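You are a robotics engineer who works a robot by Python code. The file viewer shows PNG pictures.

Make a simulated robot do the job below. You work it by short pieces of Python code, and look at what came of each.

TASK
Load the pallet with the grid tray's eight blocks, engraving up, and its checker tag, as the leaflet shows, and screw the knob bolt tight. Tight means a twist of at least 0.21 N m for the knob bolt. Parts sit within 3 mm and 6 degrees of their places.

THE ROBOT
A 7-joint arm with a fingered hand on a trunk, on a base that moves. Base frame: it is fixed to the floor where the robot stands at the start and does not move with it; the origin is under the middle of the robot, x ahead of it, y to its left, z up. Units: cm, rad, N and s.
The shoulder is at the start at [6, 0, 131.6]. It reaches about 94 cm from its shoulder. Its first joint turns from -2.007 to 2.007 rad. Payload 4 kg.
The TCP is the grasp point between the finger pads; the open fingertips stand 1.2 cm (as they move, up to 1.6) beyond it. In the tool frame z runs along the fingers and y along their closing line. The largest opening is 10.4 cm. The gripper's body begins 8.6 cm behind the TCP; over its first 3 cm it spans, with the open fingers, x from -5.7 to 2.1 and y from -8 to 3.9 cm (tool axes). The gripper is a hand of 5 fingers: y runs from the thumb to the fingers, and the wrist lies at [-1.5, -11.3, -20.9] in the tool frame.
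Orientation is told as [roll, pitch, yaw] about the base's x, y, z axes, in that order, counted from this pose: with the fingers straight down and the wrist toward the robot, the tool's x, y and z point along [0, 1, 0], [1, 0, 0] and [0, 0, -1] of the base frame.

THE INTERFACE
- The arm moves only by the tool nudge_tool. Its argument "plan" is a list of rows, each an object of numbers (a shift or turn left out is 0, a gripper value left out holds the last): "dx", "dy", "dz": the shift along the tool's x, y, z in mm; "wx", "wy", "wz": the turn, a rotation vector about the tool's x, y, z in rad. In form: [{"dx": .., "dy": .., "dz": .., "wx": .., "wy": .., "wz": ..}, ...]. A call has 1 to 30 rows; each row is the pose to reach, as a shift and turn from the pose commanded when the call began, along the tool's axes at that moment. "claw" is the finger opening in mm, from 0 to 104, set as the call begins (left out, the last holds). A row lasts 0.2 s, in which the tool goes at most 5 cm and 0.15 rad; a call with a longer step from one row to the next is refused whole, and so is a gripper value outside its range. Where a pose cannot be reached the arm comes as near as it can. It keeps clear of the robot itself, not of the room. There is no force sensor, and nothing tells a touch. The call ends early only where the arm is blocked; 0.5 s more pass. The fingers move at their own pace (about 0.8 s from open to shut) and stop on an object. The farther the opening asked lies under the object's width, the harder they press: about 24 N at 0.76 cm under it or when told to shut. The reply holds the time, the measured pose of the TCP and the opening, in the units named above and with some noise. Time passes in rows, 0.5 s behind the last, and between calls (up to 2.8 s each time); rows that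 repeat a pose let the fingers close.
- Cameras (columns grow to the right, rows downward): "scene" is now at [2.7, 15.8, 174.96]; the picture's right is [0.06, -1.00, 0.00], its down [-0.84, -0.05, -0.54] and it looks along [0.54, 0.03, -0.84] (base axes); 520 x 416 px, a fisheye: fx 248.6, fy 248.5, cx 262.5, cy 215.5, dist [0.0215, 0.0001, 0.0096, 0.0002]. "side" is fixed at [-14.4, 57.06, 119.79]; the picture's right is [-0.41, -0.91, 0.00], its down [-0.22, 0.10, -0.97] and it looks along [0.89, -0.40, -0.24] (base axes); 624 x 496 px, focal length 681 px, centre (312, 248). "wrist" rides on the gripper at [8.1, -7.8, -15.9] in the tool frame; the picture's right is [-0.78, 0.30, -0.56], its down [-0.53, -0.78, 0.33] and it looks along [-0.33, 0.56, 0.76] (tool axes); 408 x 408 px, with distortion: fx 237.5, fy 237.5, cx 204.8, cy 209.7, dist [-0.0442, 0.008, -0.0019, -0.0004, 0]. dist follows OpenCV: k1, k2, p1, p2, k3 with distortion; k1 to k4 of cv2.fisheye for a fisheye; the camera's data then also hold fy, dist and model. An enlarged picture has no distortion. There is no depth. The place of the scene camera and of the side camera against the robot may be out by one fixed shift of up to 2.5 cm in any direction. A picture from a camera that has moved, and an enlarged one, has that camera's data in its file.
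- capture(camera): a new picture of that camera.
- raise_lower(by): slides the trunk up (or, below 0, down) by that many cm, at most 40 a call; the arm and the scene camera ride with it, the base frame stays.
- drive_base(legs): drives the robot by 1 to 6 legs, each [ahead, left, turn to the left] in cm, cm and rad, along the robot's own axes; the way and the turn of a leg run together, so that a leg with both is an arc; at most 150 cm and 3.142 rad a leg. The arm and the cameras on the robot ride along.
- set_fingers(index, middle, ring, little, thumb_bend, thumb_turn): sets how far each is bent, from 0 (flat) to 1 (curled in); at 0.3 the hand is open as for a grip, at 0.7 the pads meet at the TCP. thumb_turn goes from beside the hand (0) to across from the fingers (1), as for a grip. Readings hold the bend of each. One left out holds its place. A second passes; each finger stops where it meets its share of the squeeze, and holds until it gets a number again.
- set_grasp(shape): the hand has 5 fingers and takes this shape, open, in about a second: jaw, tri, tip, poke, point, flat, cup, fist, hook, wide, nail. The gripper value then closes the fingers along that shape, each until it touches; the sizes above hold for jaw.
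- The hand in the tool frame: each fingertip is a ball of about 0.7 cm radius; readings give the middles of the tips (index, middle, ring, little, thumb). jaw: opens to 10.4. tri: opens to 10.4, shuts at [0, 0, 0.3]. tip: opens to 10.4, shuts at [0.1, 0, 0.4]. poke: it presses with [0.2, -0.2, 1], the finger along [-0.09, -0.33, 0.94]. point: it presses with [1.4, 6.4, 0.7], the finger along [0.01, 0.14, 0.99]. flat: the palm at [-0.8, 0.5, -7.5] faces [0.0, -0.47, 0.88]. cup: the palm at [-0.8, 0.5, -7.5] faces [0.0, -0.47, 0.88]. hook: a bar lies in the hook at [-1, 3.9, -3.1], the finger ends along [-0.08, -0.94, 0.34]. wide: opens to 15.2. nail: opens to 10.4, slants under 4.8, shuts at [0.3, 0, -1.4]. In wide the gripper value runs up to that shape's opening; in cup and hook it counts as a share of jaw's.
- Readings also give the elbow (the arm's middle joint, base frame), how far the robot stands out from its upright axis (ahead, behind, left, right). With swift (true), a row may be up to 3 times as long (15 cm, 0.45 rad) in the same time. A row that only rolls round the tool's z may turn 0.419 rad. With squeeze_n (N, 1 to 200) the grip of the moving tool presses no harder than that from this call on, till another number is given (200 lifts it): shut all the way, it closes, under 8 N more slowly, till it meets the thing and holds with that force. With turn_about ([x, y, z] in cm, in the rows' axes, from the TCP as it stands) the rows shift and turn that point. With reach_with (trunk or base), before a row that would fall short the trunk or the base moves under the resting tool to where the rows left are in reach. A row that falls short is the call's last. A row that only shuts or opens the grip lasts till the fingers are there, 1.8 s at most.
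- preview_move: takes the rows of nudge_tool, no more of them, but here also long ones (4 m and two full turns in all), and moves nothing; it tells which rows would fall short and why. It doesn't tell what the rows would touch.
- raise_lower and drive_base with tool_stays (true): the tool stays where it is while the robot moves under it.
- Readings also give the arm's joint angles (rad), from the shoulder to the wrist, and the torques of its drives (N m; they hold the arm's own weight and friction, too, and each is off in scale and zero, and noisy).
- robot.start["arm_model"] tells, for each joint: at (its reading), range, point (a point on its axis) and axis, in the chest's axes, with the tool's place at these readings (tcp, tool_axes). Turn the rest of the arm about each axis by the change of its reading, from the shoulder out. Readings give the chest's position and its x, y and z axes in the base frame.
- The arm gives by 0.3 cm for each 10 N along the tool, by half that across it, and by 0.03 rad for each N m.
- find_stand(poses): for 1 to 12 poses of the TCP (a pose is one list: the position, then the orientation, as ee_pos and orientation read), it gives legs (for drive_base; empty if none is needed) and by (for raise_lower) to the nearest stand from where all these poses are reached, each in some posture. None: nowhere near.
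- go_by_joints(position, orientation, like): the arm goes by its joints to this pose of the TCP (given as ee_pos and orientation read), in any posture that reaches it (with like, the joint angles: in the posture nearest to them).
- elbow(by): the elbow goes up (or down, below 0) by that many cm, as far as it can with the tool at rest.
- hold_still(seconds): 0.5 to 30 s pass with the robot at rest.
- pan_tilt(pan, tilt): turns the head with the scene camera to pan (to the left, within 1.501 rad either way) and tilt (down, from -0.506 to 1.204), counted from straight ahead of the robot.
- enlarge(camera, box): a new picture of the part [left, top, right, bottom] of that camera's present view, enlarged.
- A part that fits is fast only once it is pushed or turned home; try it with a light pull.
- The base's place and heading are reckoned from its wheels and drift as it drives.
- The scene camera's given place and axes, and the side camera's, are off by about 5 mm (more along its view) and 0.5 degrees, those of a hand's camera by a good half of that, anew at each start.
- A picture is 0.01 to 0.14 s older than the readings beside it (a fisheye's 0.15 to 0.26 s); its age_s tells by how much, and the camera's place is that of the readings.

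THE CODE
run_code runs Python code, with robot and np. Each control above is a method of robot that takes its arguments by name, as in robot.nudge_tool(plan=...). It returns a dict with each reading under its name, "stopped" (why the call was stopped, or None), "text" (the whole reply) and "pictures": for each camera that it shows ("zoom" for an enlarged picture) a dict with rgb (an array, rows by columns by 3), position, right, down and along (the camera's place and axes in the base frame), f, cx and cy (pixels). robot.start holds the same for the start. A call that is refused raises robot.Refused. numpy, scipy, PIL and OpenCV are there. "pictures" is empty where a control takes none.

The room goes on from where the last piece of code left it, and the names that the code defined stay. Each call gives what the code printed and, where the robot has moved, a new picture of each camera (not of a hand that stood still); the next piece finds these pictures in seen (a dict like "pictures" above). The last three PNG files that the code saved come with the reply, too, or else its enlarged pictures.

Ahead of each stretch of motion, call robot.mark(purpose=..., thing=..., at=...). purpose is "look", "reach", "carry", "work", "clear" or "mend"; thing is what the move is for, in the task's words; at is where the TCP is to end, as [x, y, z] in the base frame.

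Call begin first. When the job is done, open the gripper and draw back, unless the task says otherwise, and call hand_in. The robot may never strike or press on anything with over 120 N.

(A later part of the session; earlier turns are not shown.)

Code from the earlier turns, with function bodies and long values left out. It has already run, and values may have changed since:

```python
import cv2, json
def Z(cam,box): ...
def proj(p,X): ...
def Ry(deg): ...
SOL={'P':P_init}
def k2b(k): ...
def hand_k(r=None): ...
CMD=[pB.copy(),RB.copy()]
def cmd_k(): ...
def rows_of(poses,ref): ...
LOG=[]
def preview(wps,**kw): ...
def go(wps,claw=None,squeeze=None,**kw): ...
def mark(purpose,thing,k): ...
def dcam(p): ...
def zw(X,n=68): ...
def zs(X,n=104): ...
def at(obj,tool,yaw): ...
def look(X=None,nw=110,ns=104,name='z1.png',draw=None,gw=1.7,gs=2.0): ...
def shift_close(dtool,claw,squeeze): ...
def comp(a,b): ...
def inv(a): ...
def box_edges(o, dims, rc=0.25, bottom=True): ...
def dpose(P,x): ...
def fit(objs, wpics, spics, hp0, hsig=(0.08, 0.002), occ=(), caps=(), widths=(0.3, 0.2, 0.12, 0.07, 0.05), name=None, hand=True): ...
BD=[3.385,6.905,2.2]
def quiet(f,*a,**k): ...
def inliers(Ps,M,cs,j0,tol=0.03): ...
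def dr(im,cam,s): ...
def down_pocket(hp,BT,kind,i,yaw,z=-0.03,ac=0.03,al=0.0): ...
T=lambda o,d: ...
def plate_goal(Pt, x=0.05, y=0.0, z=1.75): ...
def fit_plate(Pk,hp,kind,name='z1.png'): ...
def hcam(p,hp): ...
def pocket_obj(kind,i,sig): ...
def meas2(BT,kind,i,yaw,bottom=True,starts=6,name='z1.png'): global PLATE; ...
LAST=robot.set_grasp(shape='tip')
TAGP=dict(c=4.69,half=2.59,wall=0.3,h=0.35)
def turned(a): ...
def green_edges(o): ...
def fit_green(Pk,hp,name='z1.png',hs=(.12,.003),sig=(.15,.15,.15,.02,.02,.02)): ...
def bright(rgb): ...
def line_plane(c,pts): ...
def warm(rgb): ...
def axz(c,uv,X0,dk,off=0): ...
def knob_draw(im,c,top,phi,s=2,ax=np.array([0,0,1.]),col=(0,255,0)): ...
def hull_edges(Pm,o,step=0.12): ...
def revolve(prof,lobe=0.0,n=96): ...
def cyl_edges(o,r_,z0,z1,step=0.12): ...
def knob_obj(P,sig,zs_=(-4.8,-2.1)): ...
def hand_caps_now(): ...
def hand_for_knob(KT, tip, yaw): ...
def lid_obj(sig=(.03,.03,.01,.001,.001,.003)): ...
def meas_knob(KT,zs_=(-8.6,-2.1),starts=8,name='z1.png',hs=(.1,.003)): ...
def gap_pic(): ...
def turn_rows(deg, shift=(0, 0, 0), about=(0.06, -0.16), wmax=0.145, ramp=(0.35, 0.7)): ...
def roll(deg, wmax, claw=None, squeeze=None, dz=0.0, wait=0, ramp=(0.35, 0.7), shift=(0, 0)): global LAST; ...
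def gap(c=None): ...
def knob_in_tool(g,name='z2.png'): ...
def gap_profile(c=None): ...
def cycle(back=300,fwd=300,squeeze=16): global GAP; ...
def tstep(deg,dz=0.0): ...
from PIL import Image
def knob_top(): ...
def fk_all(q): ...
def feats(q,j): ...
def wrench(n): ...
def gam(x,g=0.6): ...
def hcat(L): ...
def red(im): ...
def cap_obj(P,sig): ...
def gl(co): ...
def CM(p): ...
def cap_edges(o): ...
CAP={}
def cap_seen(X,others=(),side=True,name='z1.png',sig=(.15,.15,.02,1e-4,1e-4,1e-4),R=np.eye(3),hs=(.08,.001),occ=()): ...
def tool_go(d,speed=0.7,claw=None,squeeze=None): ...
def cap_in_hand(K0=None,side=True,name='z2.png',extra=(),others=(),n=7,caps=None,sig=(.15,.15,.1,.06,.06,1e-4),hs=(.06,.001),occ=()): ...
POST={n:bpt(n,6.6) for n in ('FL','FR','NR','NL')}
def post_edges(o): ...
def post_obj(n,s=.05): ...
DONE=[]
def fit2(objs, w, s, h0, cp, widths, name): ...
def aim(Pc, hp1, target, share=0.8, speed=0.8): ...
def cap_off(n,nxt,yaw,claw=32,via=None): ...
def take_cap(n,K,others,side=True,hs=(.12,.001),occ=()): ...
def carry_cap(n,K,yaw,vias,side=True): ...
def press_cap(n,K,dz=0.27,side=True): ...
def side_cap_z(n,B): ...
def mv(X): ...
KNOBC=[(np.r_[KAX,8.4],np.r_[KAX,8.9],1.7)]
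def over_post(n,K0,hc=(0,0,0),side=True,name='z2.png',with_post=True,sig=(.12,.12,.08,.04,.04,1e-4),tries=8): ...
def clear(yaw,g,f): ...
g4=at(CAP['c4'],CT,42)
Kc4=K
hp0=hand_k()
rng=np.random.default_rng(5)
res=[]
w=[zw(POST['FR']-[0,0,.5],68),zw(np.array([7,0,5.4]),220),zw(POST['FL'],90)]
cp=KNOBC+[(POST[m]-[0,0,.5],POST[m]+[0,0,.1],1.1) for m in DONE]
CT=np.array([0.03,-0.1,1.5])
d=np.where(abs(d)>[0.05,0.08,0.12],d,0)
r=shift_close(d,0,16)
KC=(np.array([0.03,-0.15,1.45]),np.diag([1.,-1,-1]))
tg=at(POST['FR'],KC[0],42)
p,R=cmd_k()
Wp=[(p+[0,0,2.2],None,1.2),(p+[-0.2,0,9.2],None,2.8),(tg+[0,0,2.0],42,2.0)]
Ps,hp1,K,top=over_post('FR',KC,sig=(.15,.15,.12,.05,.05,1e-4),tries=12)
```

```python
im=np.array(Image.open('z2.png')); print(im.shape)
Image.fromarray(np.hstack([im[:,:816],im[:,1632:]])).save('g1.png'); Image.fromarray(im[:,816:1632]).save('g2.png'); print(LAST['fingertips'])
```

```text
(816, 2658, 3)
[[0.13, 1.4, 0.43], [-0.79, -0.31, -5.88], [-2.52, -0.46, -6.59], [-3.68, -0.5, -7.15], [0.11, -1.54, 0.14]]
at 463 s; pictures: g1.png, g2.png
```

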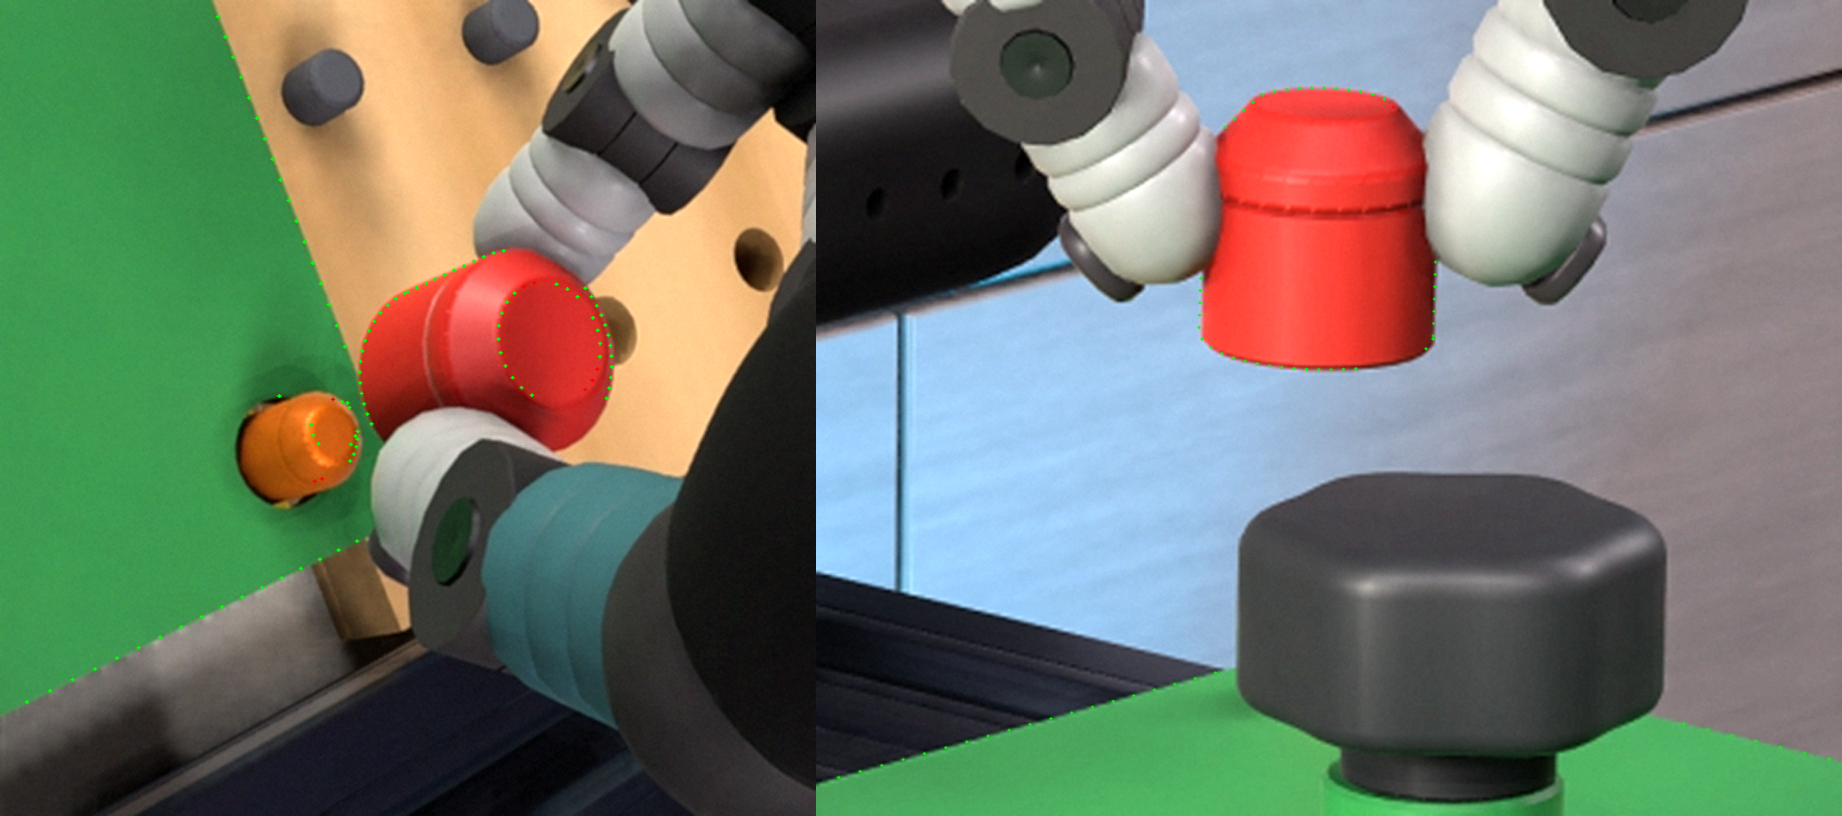

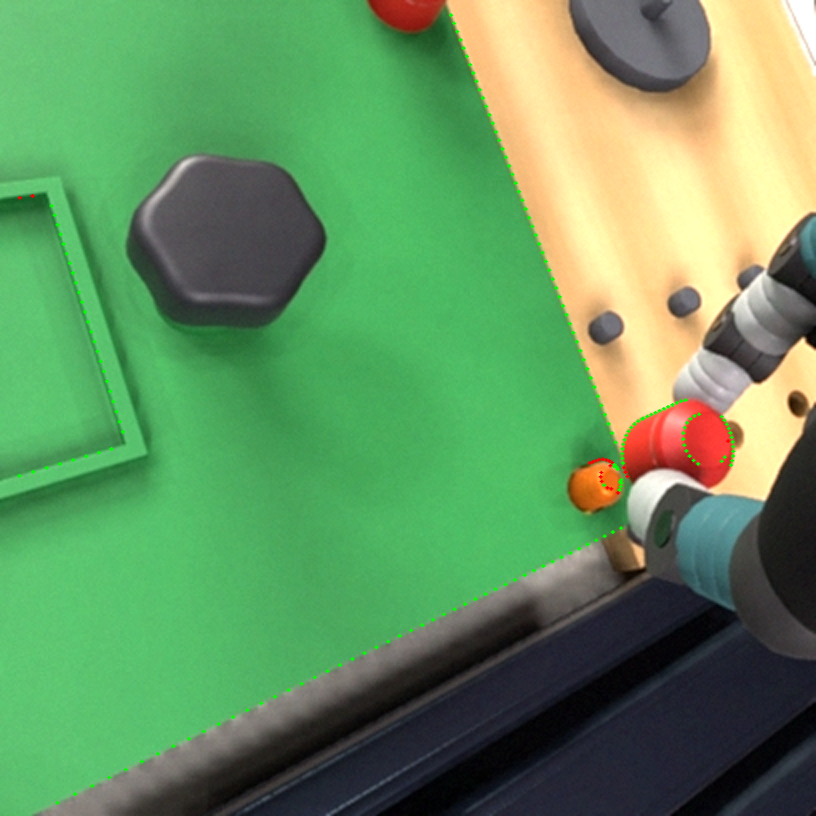

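```python
POST['FR']=np.array([6.655,-6.82,6.6]); hc=hp1[0]-hand_k()[0]
aim(Ps[0],hp1,POST['FR']+[0,0,0.18],share=0.6,speed=1.0)
Ps,hp1,K,top=over_post('FR',K,hc=hc,with_post=False,sig=(.06,.06,.03,.02,.02,1e-4),tries=10)
im=np.array(Image.open('z2.png')); Image.fromarray(np.hstack([im[:,:816],im[:,1632:]])).save('g1.png')
```

```text
t 463.5 tcp [ 6.449 -6.566  8.396] ypr [ 1.23  0.41 41.93] err [-0.09  0.16 -0.06] w 1.52 stop None q [ 0.99  1.28  1.05  1.66 -0.95  0.44 -0.47]
c0 o0 n60 0.014; c0 o1 n25 0.007; c1 o0 n51 0.012; c1 o1 n120 0.009; c2 o0 n20 0.012; c2 o1 n25 0.001
scores [252, 250, 250, 248, 246, 242, 241, 209, 185, 180] 
cap [ 6.509 -6.728  6.854] axis [-0.01  -0.011  1.   ] in tool [-0.042  0.004  1.666] axis [ 0.016 -0.021 -1.   ] hand corr [ 0.057 -0.148  0.124] 
post [ 6.655 -6.82   6.6  ] post - cap [ 0.146 -0.092 -0.254]
at 464 s; pictures: scene, wrist, side, g1.png
```

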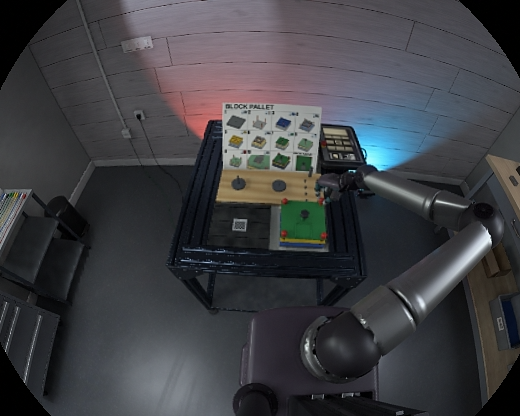

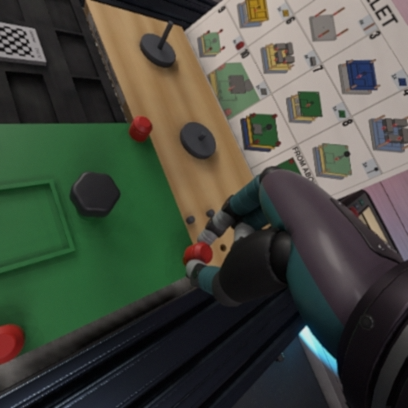

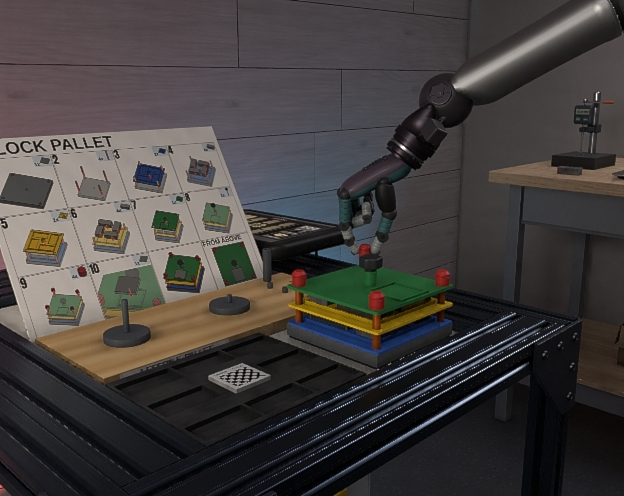

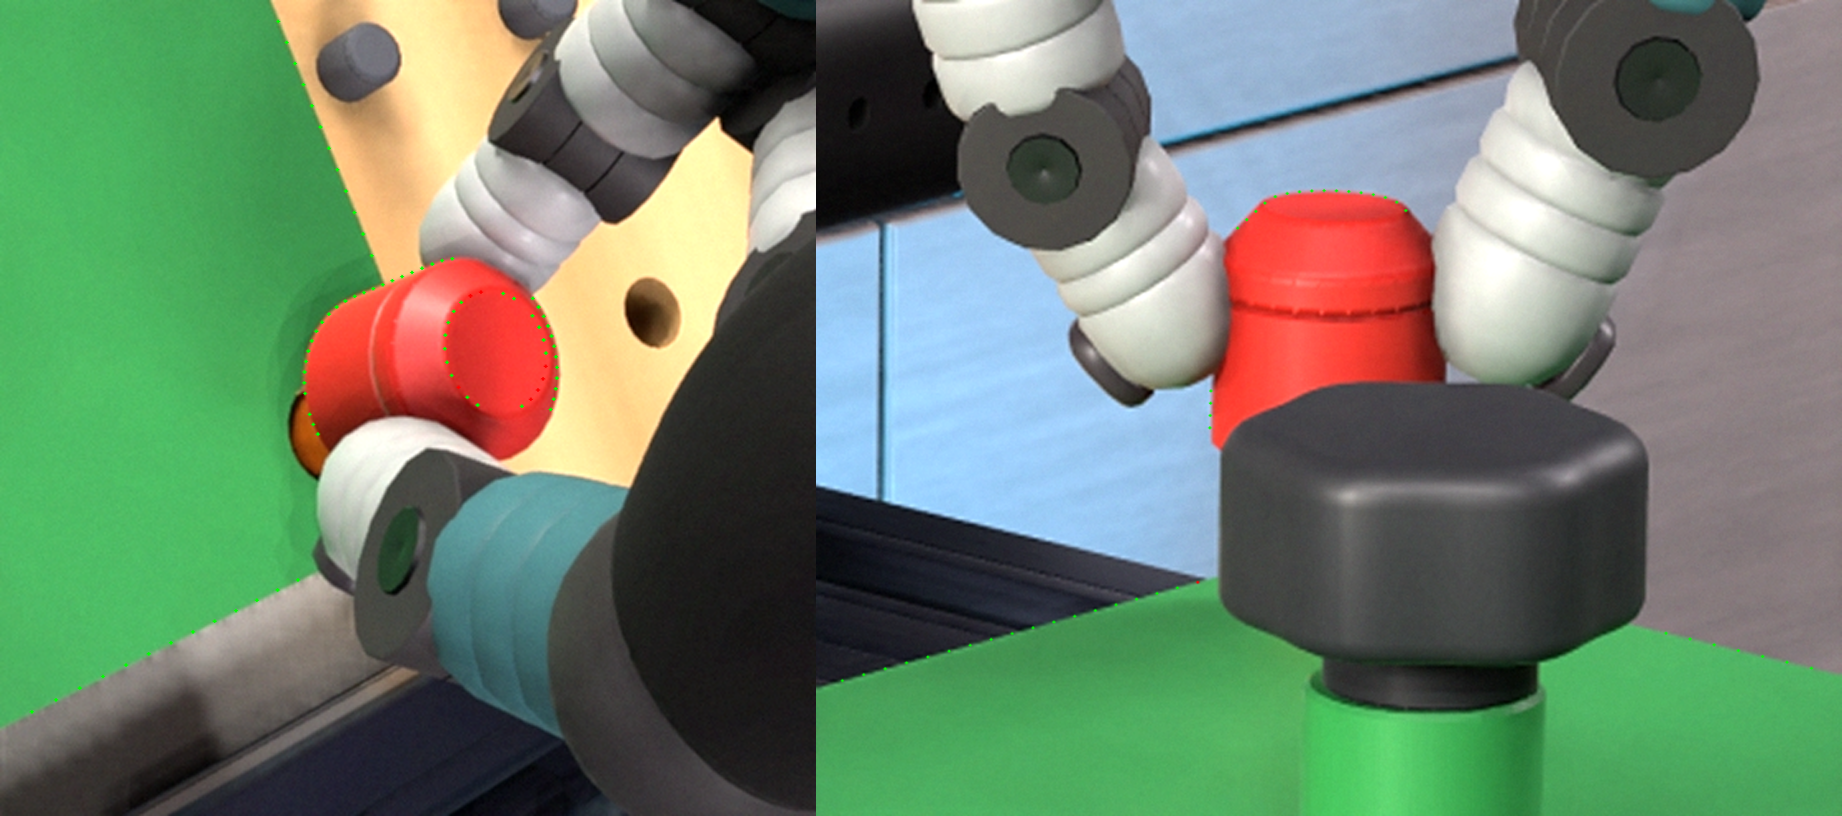

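```python
hc=hp1[0]-hand_k()[0]; d=top-Ps[0][0]; p,R=cmd_k()
go([(p+[d[0]*.9,d[1],-0.2],None,0.3),(p+[d[0]*.9,d[1],5.49-Ps[0][0][2]-0.17],None,0.4)],blend=0)
print(LAST['fingertips'],LAST['joint torques'])
Ps,hp1,K,top=over_post('FR',K,hc=hc,with_post=False,sig=(.08,.06,.08,.03,.03,1e-4),tries=10)
im=np.array(Image.open('z2.png')); Image.fromarray(np.hstack([im[:,:816],im[:,1632:]])).save('g1.png')
```

```text
t 465.1 tcp [ 6.706 -6.62   6.836] ypr [ 1.18  0.41 41.93] err [ 0.03  0.2  -0.08] w 1.71 stop None q [ 0.97  1.31  1.03  1.65 -0.96  0.42 -0.48]
[[0.12, 1.23, 0.31], [-0.79, -0.21, -5.9], [-2.52, -0.46, -6.59], [-3.68, -0.5, -7.15], [0.03, -1.57, 0.18]] [-0.29, -16.55, 6.32, -0.81, 0.08, -0.5, 0.06]
c0 o0 n63 0.010; c0 o1 n21 0.006; c1 o0 n55 0.011; c1 o1 n106 0.008; c2 o0 n4 0.023; c2 o1 n25 0.011
scores [227, 226, 220, 217, 217, 213, 210, 209, 205, 180] 
cap [ 6.718 -6.826  5.47 ] axis [-0.024 -0.004  1.   ] in tool [-0.089  0.033  1.524] axis [ 0.03  -0.028 -0.999] hand corr [-0.047 -0.174  0.159] 
post [ 6.655 -6.82   6.6  ] post - cap [-0.063  0.006  1.13 ]
at 465 s; pictures: scene, wrist, side, g1.png
```

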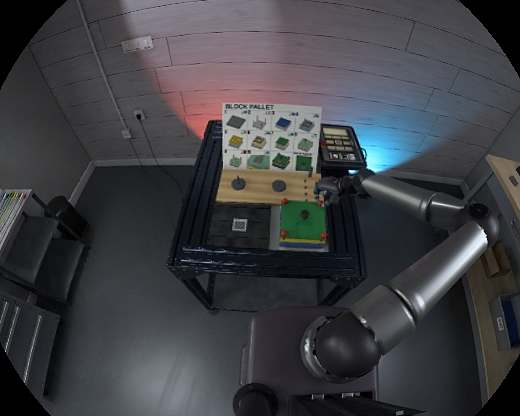

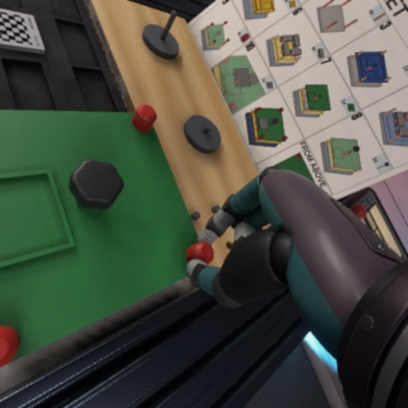

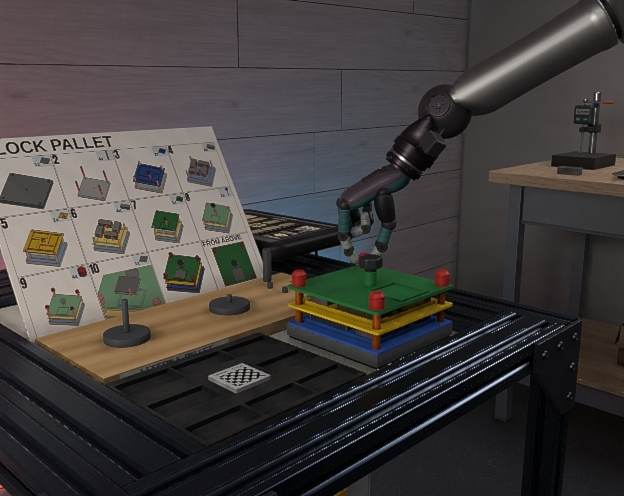

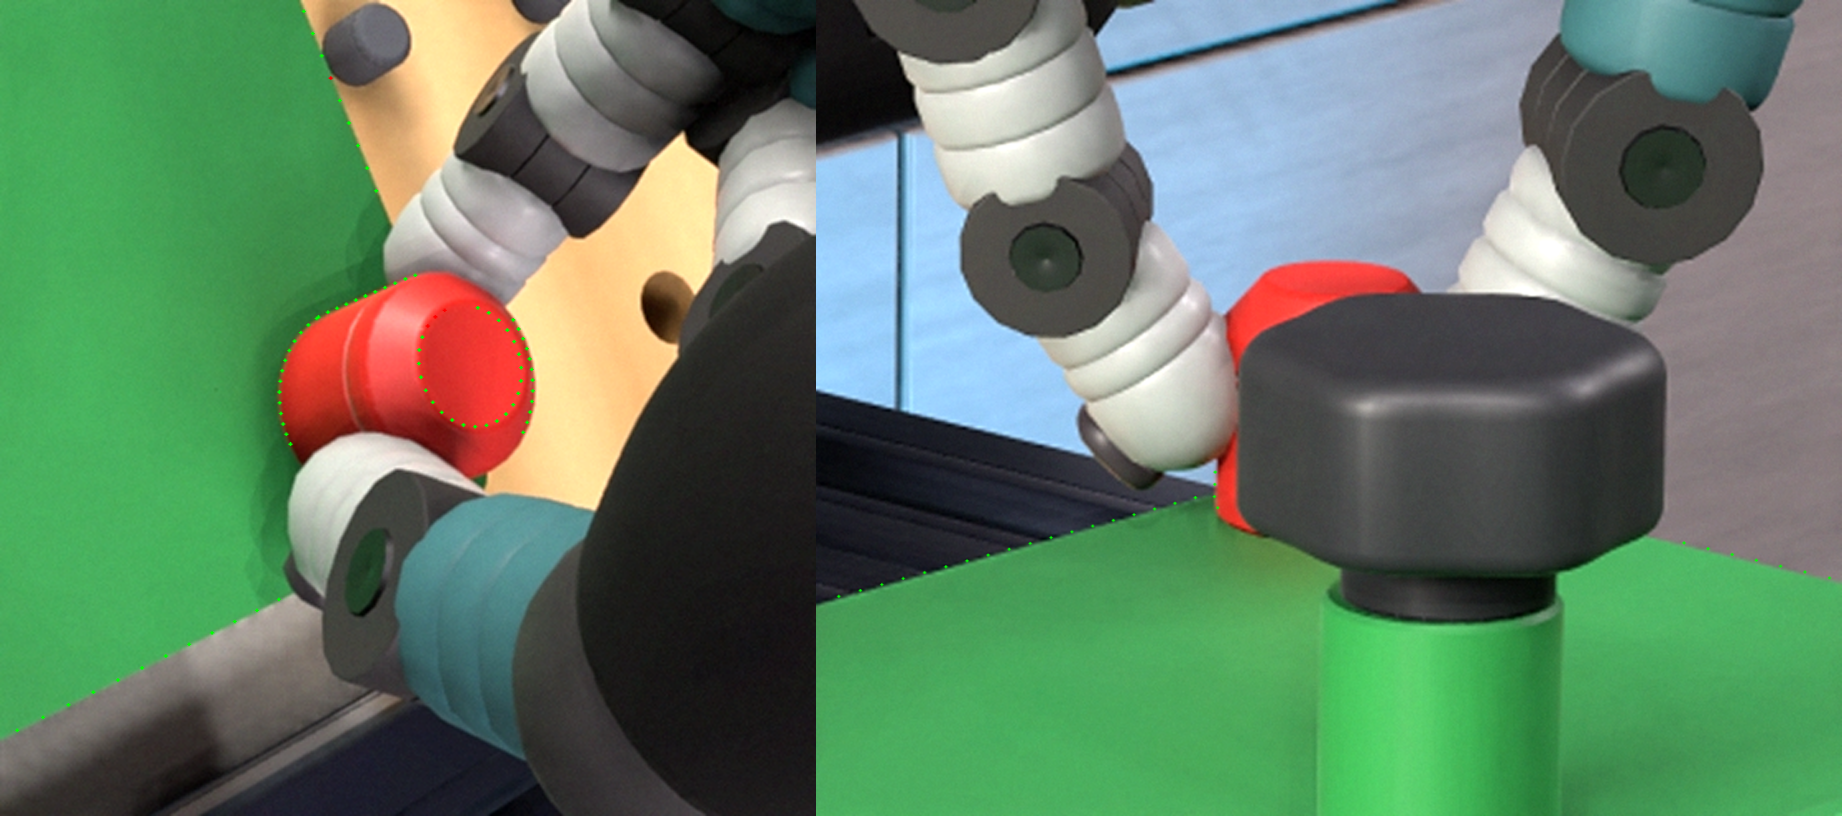

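```python
a=dcam(zs(np.array([-0.47,22.97,-0.5]),104)); b=Z('wrist',[205,50,273,118]); c=Z('wrist',[0,0,68,68]); s_=Z('scene',[215,203,265,243])
Image.fromarray(hcat([cv2.resize(gam(a['rgb']),None,fx=1.6,fy=1.6,interpolation=cv2.INTER_CUBIC),cv2.resize(gam(b['rgb'],.8),None,fx=2,fy=2,interpolation=cv2.INTER_CUBIC)])).save('g1.png')
Image.fromarray(hcat([cv2.resize(gam(c['rgb']),None,fx=2,fy=2,interpolation=cv2.INTER_CUBIC),cv2.resize(gam(s_['rgb']),None,fx=2,fy=2,interpolation=cv2.INTER_CUBIC)])).save('g2.png')
for l in LOG:
    d=l[2]
    if d.get('shape')=='tri' and 3.5<d['width']<8: print(d['time'],d['width'],d['fingertips'])
```

```text
115.3 4.78 [[0.86, 3.15, 0.38], [-0.83, 3.08, 0.34], [-2.52, -0.75, -5.49], [-3.62, -0.8, -6.14], [0.03, -3.18, 0.31]]
128.9 3.99 [[0.92, 2.7, 0.37], [-0.92, 2.73, 0.35], [-2.5, -0.74, -5.61], [-3.65, -0.92, -6.24], [-0.03, -2.78, 0.28]]
133.4 4.47 [[0.91, 3.02, 0.43], [-0.94, 3.02, 0.42], [-2.5, -0.74, -5.61], [-3.65, -0.92, -6.24], [0.0, -2.96, 0.3]]
146.0 4.09 [[0.83, 2.69, 0.37], [-0.9, 2.69, 0.47], [-2.49, -0.74, -5.5], [-3.6, -0.83, -6.15], [-0.02, -2.83, 0.32]]
150.0 4.43 [[0.78, 2.9, 0.35], [-0.91, 2.91, 0.43], [-2.49, -0.74, -5.5], [-3.6, -0.83, -6.15], [0.05, -2.98, 0.31]]
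160.2 4.0 [[0.81, 2.61, 0.34], [-0.81, 2.74, 0.33], [-2.57, -0.68, -5.62], [-3.57, -0.79, -6.2], [0.02, -2.81, 0.28]]
164.5 4.28 [[0.79, 2.94, 0.4], [-0.84, 2.89, 0.37], [-2.47, -0.63, -5.49], [-3.57, -0.79, -6.2], [0.02, -3.03, 0.23]]
174.1 4.01 [[0.91, 2.74, 0.39], [-0.96, 2.71, 0.41], [-2.47, -0.69, -5.49], [-3.54, -0.8, -6.22], [0.04, -2.75, 0.31]]
177.2 4.0 [[0.91, 2.74, 0.39], [-0.96, 2.71, 0.41], [-2.47, -0.69, -5.49], [-3.54, -0.8, -6.22], [0.04, -2.75, 0.31]]
207.3 4.23 [[0.91, 2.88, 0.41], [-0.93, 2.93, 0.37], [-2.52, -0.61, -5.45], [-3.59, -0.8, -6.21], [0.01, -2.9, 0.24]]
217.1 4.04 [[0.88, 2.72, 0.4], [-0.91, 2.65, 0.47], [-2.51, -0.71, -5.52], [-3.53, -0.79, -6.22], [-0.06, -2.87, 0.29]]
223.7 4.54 [[0.85, 2.92, 0.43], [-0.81, 2.95, 0.34], [-2.51, -0.71, -5.52], [-3.53, -0.79, -6.22], [0.01, -3.09, 0.33]]
235.0 4.01 [[0.86, 2.64, 0.36], [-0.9, 2.87, 0.41], [-2.5, -0.74, -5.57], [-3.62, -0.9, -6.27], [-0.09, -2.8, 0.38]]
238.9 4.36 [[0.91, 2.84, 0.35], [-0.91, 2.91, 0.43], [-2.5, -0.74, -5.57], [-3.62, -0.9, -6.27], [-0.01, -3.09, 0.28]]
248.8 3.95 [[0.84, 2.69, 0.4], [-0.86, 2.67, 0.34], [-2.5, -0.66, -5.44], [-3.61, -0.76, -6.23], [-0.01, -2.79, 0.25]]
253.1 4.26 [[0.93, 2.93, 0.41], [-0.92, 2.91, 0.42], [-2.5, -0.66, -5.44], [-3.61, -0.76, -6.23], [-0.01, -3.0, 0.36]]
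262.9 3.89 [[0.85, 2.78, 0.49], [-0.94, 2.67, 0.51], [-2.5, -0.62, -5.63], [-3.61, -0.8, -6.2], [-0.03, -2.79, 0.27]]
266.8 3.89 [[0.85, 2.78, 0.49], [-0.94, 2.67, 0.51], [-2.5, -0.62, -5.63], [-3.61, -0.8, -6.2], [-0.03, -2.79, 0.27]]
at 465 s; pictures: g1.png, g2.png
```

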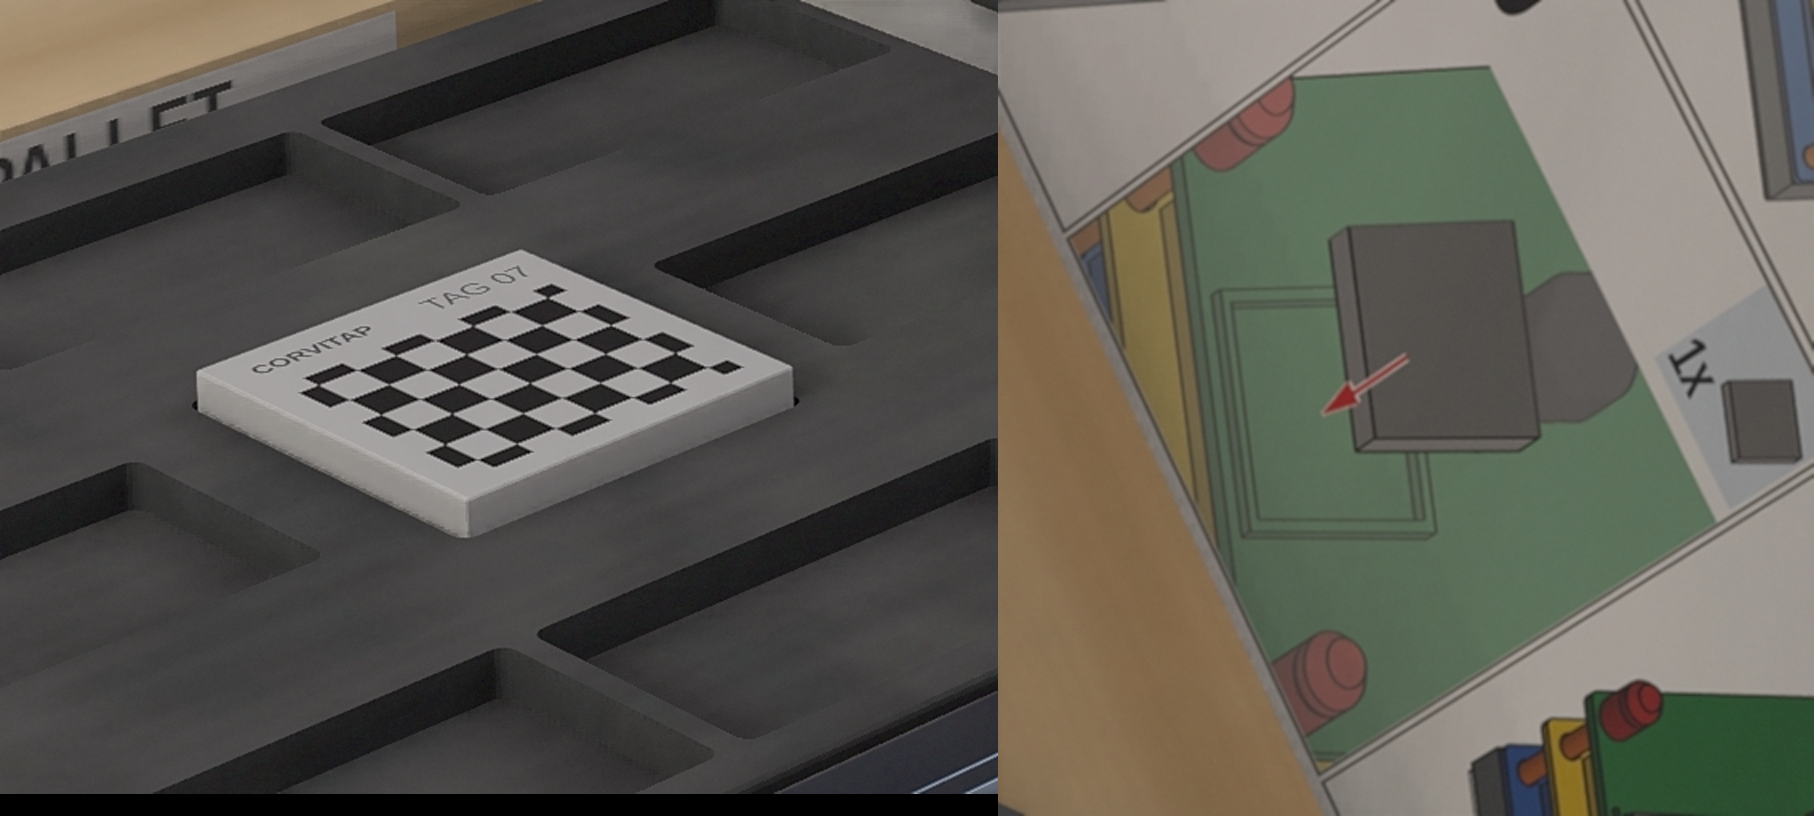

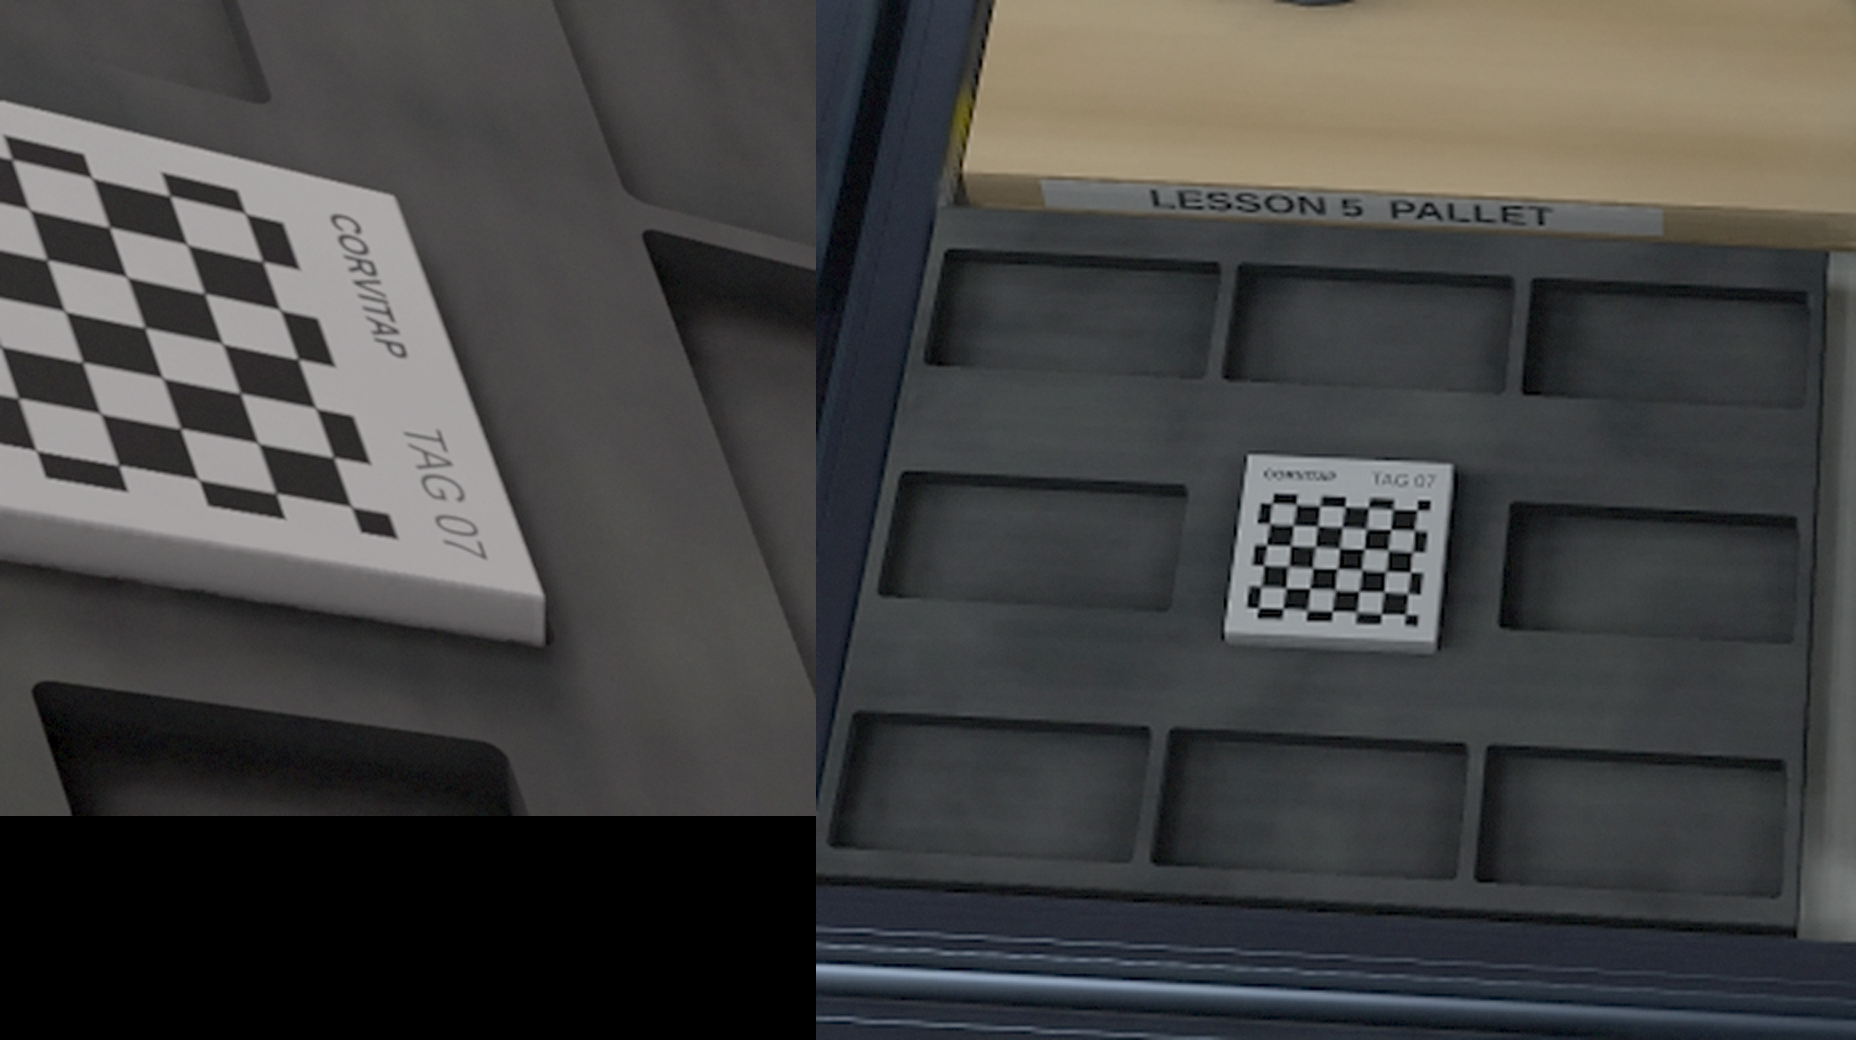

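```python
TD=[5.0,5.0,0.52]
def tag_edges(o,H=None,bottom=True):
    # origin in the middle of the top
    H=TD[2] if H is None else H
    X,Tn=box_edges(o+[0,0,H],(TD[0],TD[1],H),rc=0.03,bottom=bottom); return X-[0,0,H],Tn
def tag_obj(P,sig,H=None,bottom=True): return dict(pose=P,sig=np.array(sig,float),edges=lambda o:tag_edges(o,H,bottom))
X=np.array([-0.47,22.97,-0.25]); hcur=(hand_k()[0]+[-0.05,-0.17,0.15],hand_k()[1])
sp=[zs(X,104)]; wp=[Z('wrist',[0,0,68,68])]
for sz in (4.9,4.95,5.0,5.05):
    TD[0]=TD[1]=sz
    Ps,hp1,M,cs=fit([tag_obj((X,np.eye(3)),(.3,.3,.15,.002,.002,.03),bottom=False)],wp,sp,hcur,hsig=(.05,.002),name='z1.png' if sz==5.0 else None,hand=False)
    print(sz,Ps[0][0],np.degrees(np.arctan2(Ps[0][1][1,0],Ps[0][1][0,0])).round(2),int(inliers(Ps,M,cs,0)))
    if sz==5.0: TAG=Ps[0]
TD[0]=TD[1]=5.0
c=dcam(sp[0]); 
for nm,l,uv in (('FL',(2.5,2.5),(198/1.6,411/1.6)),('NL',(-2.5,2.5),(467/1.6,538/1.6)),('NR',(-2.5,-2.5),(793/1.6,404/1.6))):
    Xc=TAG[0]+TAG[1]@[l[0],l[1],0]; zz=np.arange(0,1,.005); q=proj(c,Xc-np.outer(zz,[0,0,1.])); print(nm,'exposed',zz[np.argmin(abs(q[:,1]-uv[1]))])
print(BD,TAGP)
p,R=cmd_k()
for yaw in(-90,):
    print(robot.preview_move(plan=rows_of([(k2b(p+[0,0,5]),SOL['Rk']@Ry(20)),(k2b(np.array([3,8,12.])),SOL['Rk']@Ry(-40)),(k2b(X+[0,0,6]),SOL['Rk']@Ry(yaw)),(k2b(X+[0,0,.5]),SOL['Rk']@Ry(yaw)),(k2b(X+[0,0,11]),SOL['Rk']@Ry(yaw)),(k2b(np.array([-4.8,0,11])),SOL['Rk']@Ry(yaw)),(k2b(np.array([-4.8,0,6.7])),SOL['Rk']@Ry(yaw))],CMD))['text'])
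```

```text
c0 o0 n99 0.003; c1 o0 n120 0.005
4.9 [-0.338 22.859 -0.248] 0.41 209
c0 o0 n99 0.002; c1 o0 n162 0.018
4.95 [-0.338 22.956 -0.216] 0.32 205
c0 o0 n100 0.008; c1 o0 n166 0.003
5.0 [-0.354 22.973 -0.202] 0.3 247
c0 o0 n76 0.002; c1 o0 n166 0.003
5.05 [-0.339 22.958 -0.212] 0.37 230
FL exposed 0.25
NL exposed 0.215
NR exposed 0.225
[3.385, 6.905, 2.2] {'c': 4.69, 'half': 2.59, 'wall': 0.3, 'h': 0.29}
every row is in reach
fingertips at the last pose, as now bent (base frame): [[59.2, 10.8, 92.9], [57.9, 11.9, 99.1], [56.2, 11.4, 99.9], [55.1, 11.1, 100.4], [58.2, 13.4, 93.1]]
at 465 s; pictures: scene, wrist, side, z1.png
```

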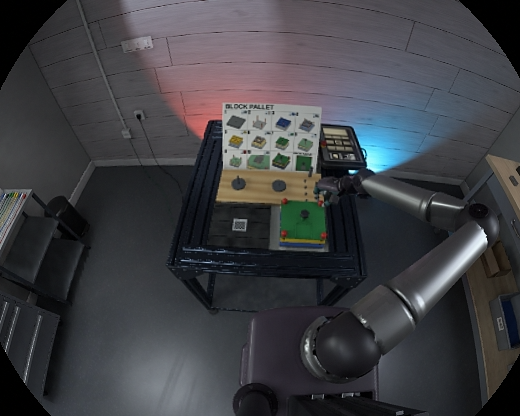

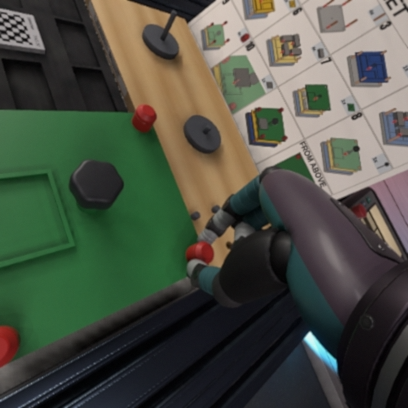

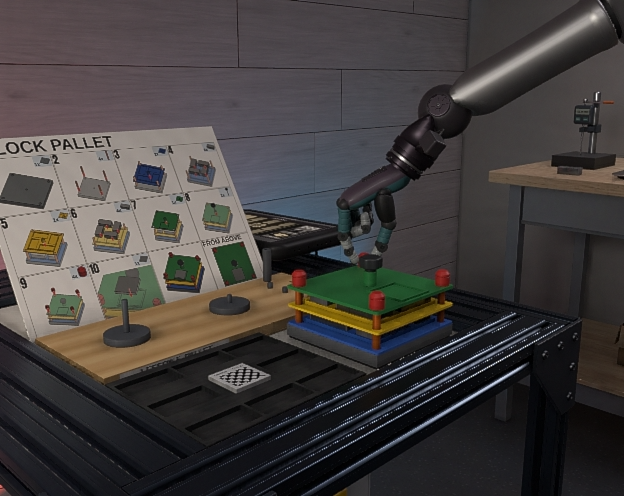

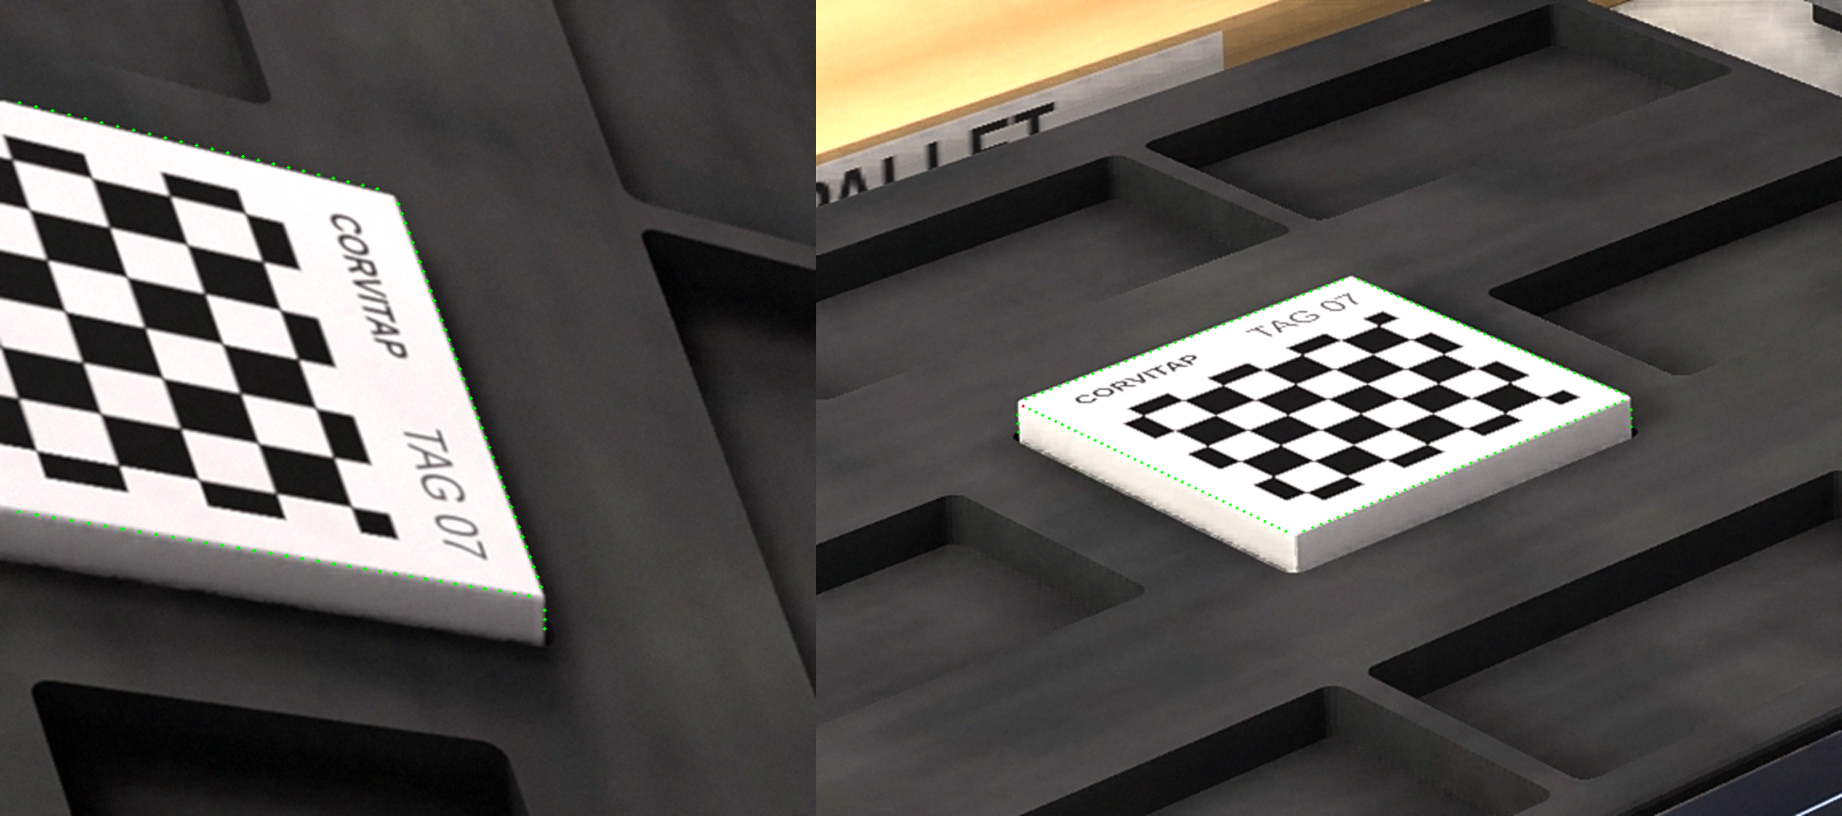

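```python
TD[2]=0.5
cap_off('FR',None,None,claw=34)
TT=np.array([0.0,-0.05,0.6]); ty=np.degrees(np.arctan2(TAG[1][1,0],TAG[1][0,0]))-90
gt=at(TAG[0],TT,ty); mark('reach','checker tag',gt)
LAST=robot.set_grasp(shape='tri'); print(LAST['fingertips'])
p,R=cmd_k()
Wp=[(p+[-0.5,1.5,2.4],36,2.2),((1.5,14,11.5),-50,3.5),(gt+[0,-0.5,5.5],ty,2.8),(gt+[0,0,1.2],ty,1.6)]
preview(Wp,blend=1.5); go(Wp,claw=58,squeeze=10,blend=1.5)
def tag_seen(P0,sig,name='z1.png',H=None,tries=6,hs=(.12,.002),side=True,bottom=True):
    hp0=hand_k(); rng=np.random.default_rng(1); w=[zw(P0[0],120)]; s=[zs(P0[0]+[0,0,.5],104)] if side else []; res=[]
    for k in range(tries):
        h0=hp0 if k==0 else dpose(hp0,np.r_[rng.normal(0,.12,2),rng.normal(0,.07),0,0,0])
        Ps,hp1,M,cs=quiet(fit,[tag_obj(P0,sig,H,bottom)],w,s,h0,hsig=hs); res.append((inliers(Ps,M,cs,0),Ps[0],hp1))
    res.sort(key=lambda t:-t[0]); _,P,hp1=res[0]
    Ps,hp1,M,cs=fit([tag_obj(P,sig,H,bottom)],w,s,hp1,hsig=hs,widths=(.07,.05),name=name)
    K=comp(inv(hp1),Ps[0]); print([int(r[0]) for r in res],'tag',Ps[0][0],'yaw %.2f'%np.degrees(np.arctan2(Ps[0][1][1,0],Ps[0][1][0,0])),'normal',Ps[0][1][:,2],'\nin tool',K[0],'x axis',K[1][:,0],'normal',K[1][:,2],'hand corr',hp1[0]-hp0[0],'\n',LAST['fingertips'],LAST['width']); return Ps[0],hp1,K
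P,hp1,K=tag_seen(TAG,(.02,.02,.01,.001,.001,.003))
```

```text
t 467.3 tcp [ 6.591 -6.673  9.436] ypr [ 1.23  0.41 41.93] err [-0.08  0.14 -0.28] w 3.44 stop None q [ 1.    1.26  1.07  1.66 -0.93  0.46 -0.48]
[[0.84, 5.45, 0.42], [-0.94, 5.3, 0.36], [-2.48, -0.67, -5.44], [-3.61, -0.84, -6.22], [-0.09, -5.87, 0.2]]
21 rows every row is in reach
fingertips at the last pose, as now bent (base frame): [[57.4, 30.2, 87.8], [55.8, 29.7, 87.8], [52.2, 34.8, 93.8], [51.1, 34.5, 94.5], [52.6, 40.6, 88.1]]
t 473.9 tcp [-0.29  23.104  1.719] ypr [ -0.14   0.53 -89.62] err [0.06 0.18 0.12] w 5.78 stop None q [-1.2   1.52 -1.02  1.16  0.61  1.26  1.96]
c0 o0 n189 0.006; c1 o0 n213 0.003
[381, 381, 378, 377, 375, 375] tag [-0.355 22.973 -0.199] yaw 0.31 normal [-0.001  0.002  1.   ] 
in tool [-0.037  0.082  1.844] x axis [ 1.    -0.001 -0.007] normal [-0.007 -0.013 -1.   ] hand corr [-0.017 -0.069 -0.073] 
 [[0.89, 3.64, 0.36], [-0.87, 3.59, 0.34], [-2.48, -0.67, -5.44], [-3.66, -0.77, -6.2], [-0.02, -3.73, 0.28]] 5.78
at 474 s; pictures: scene, wrist, side, z1.png
```

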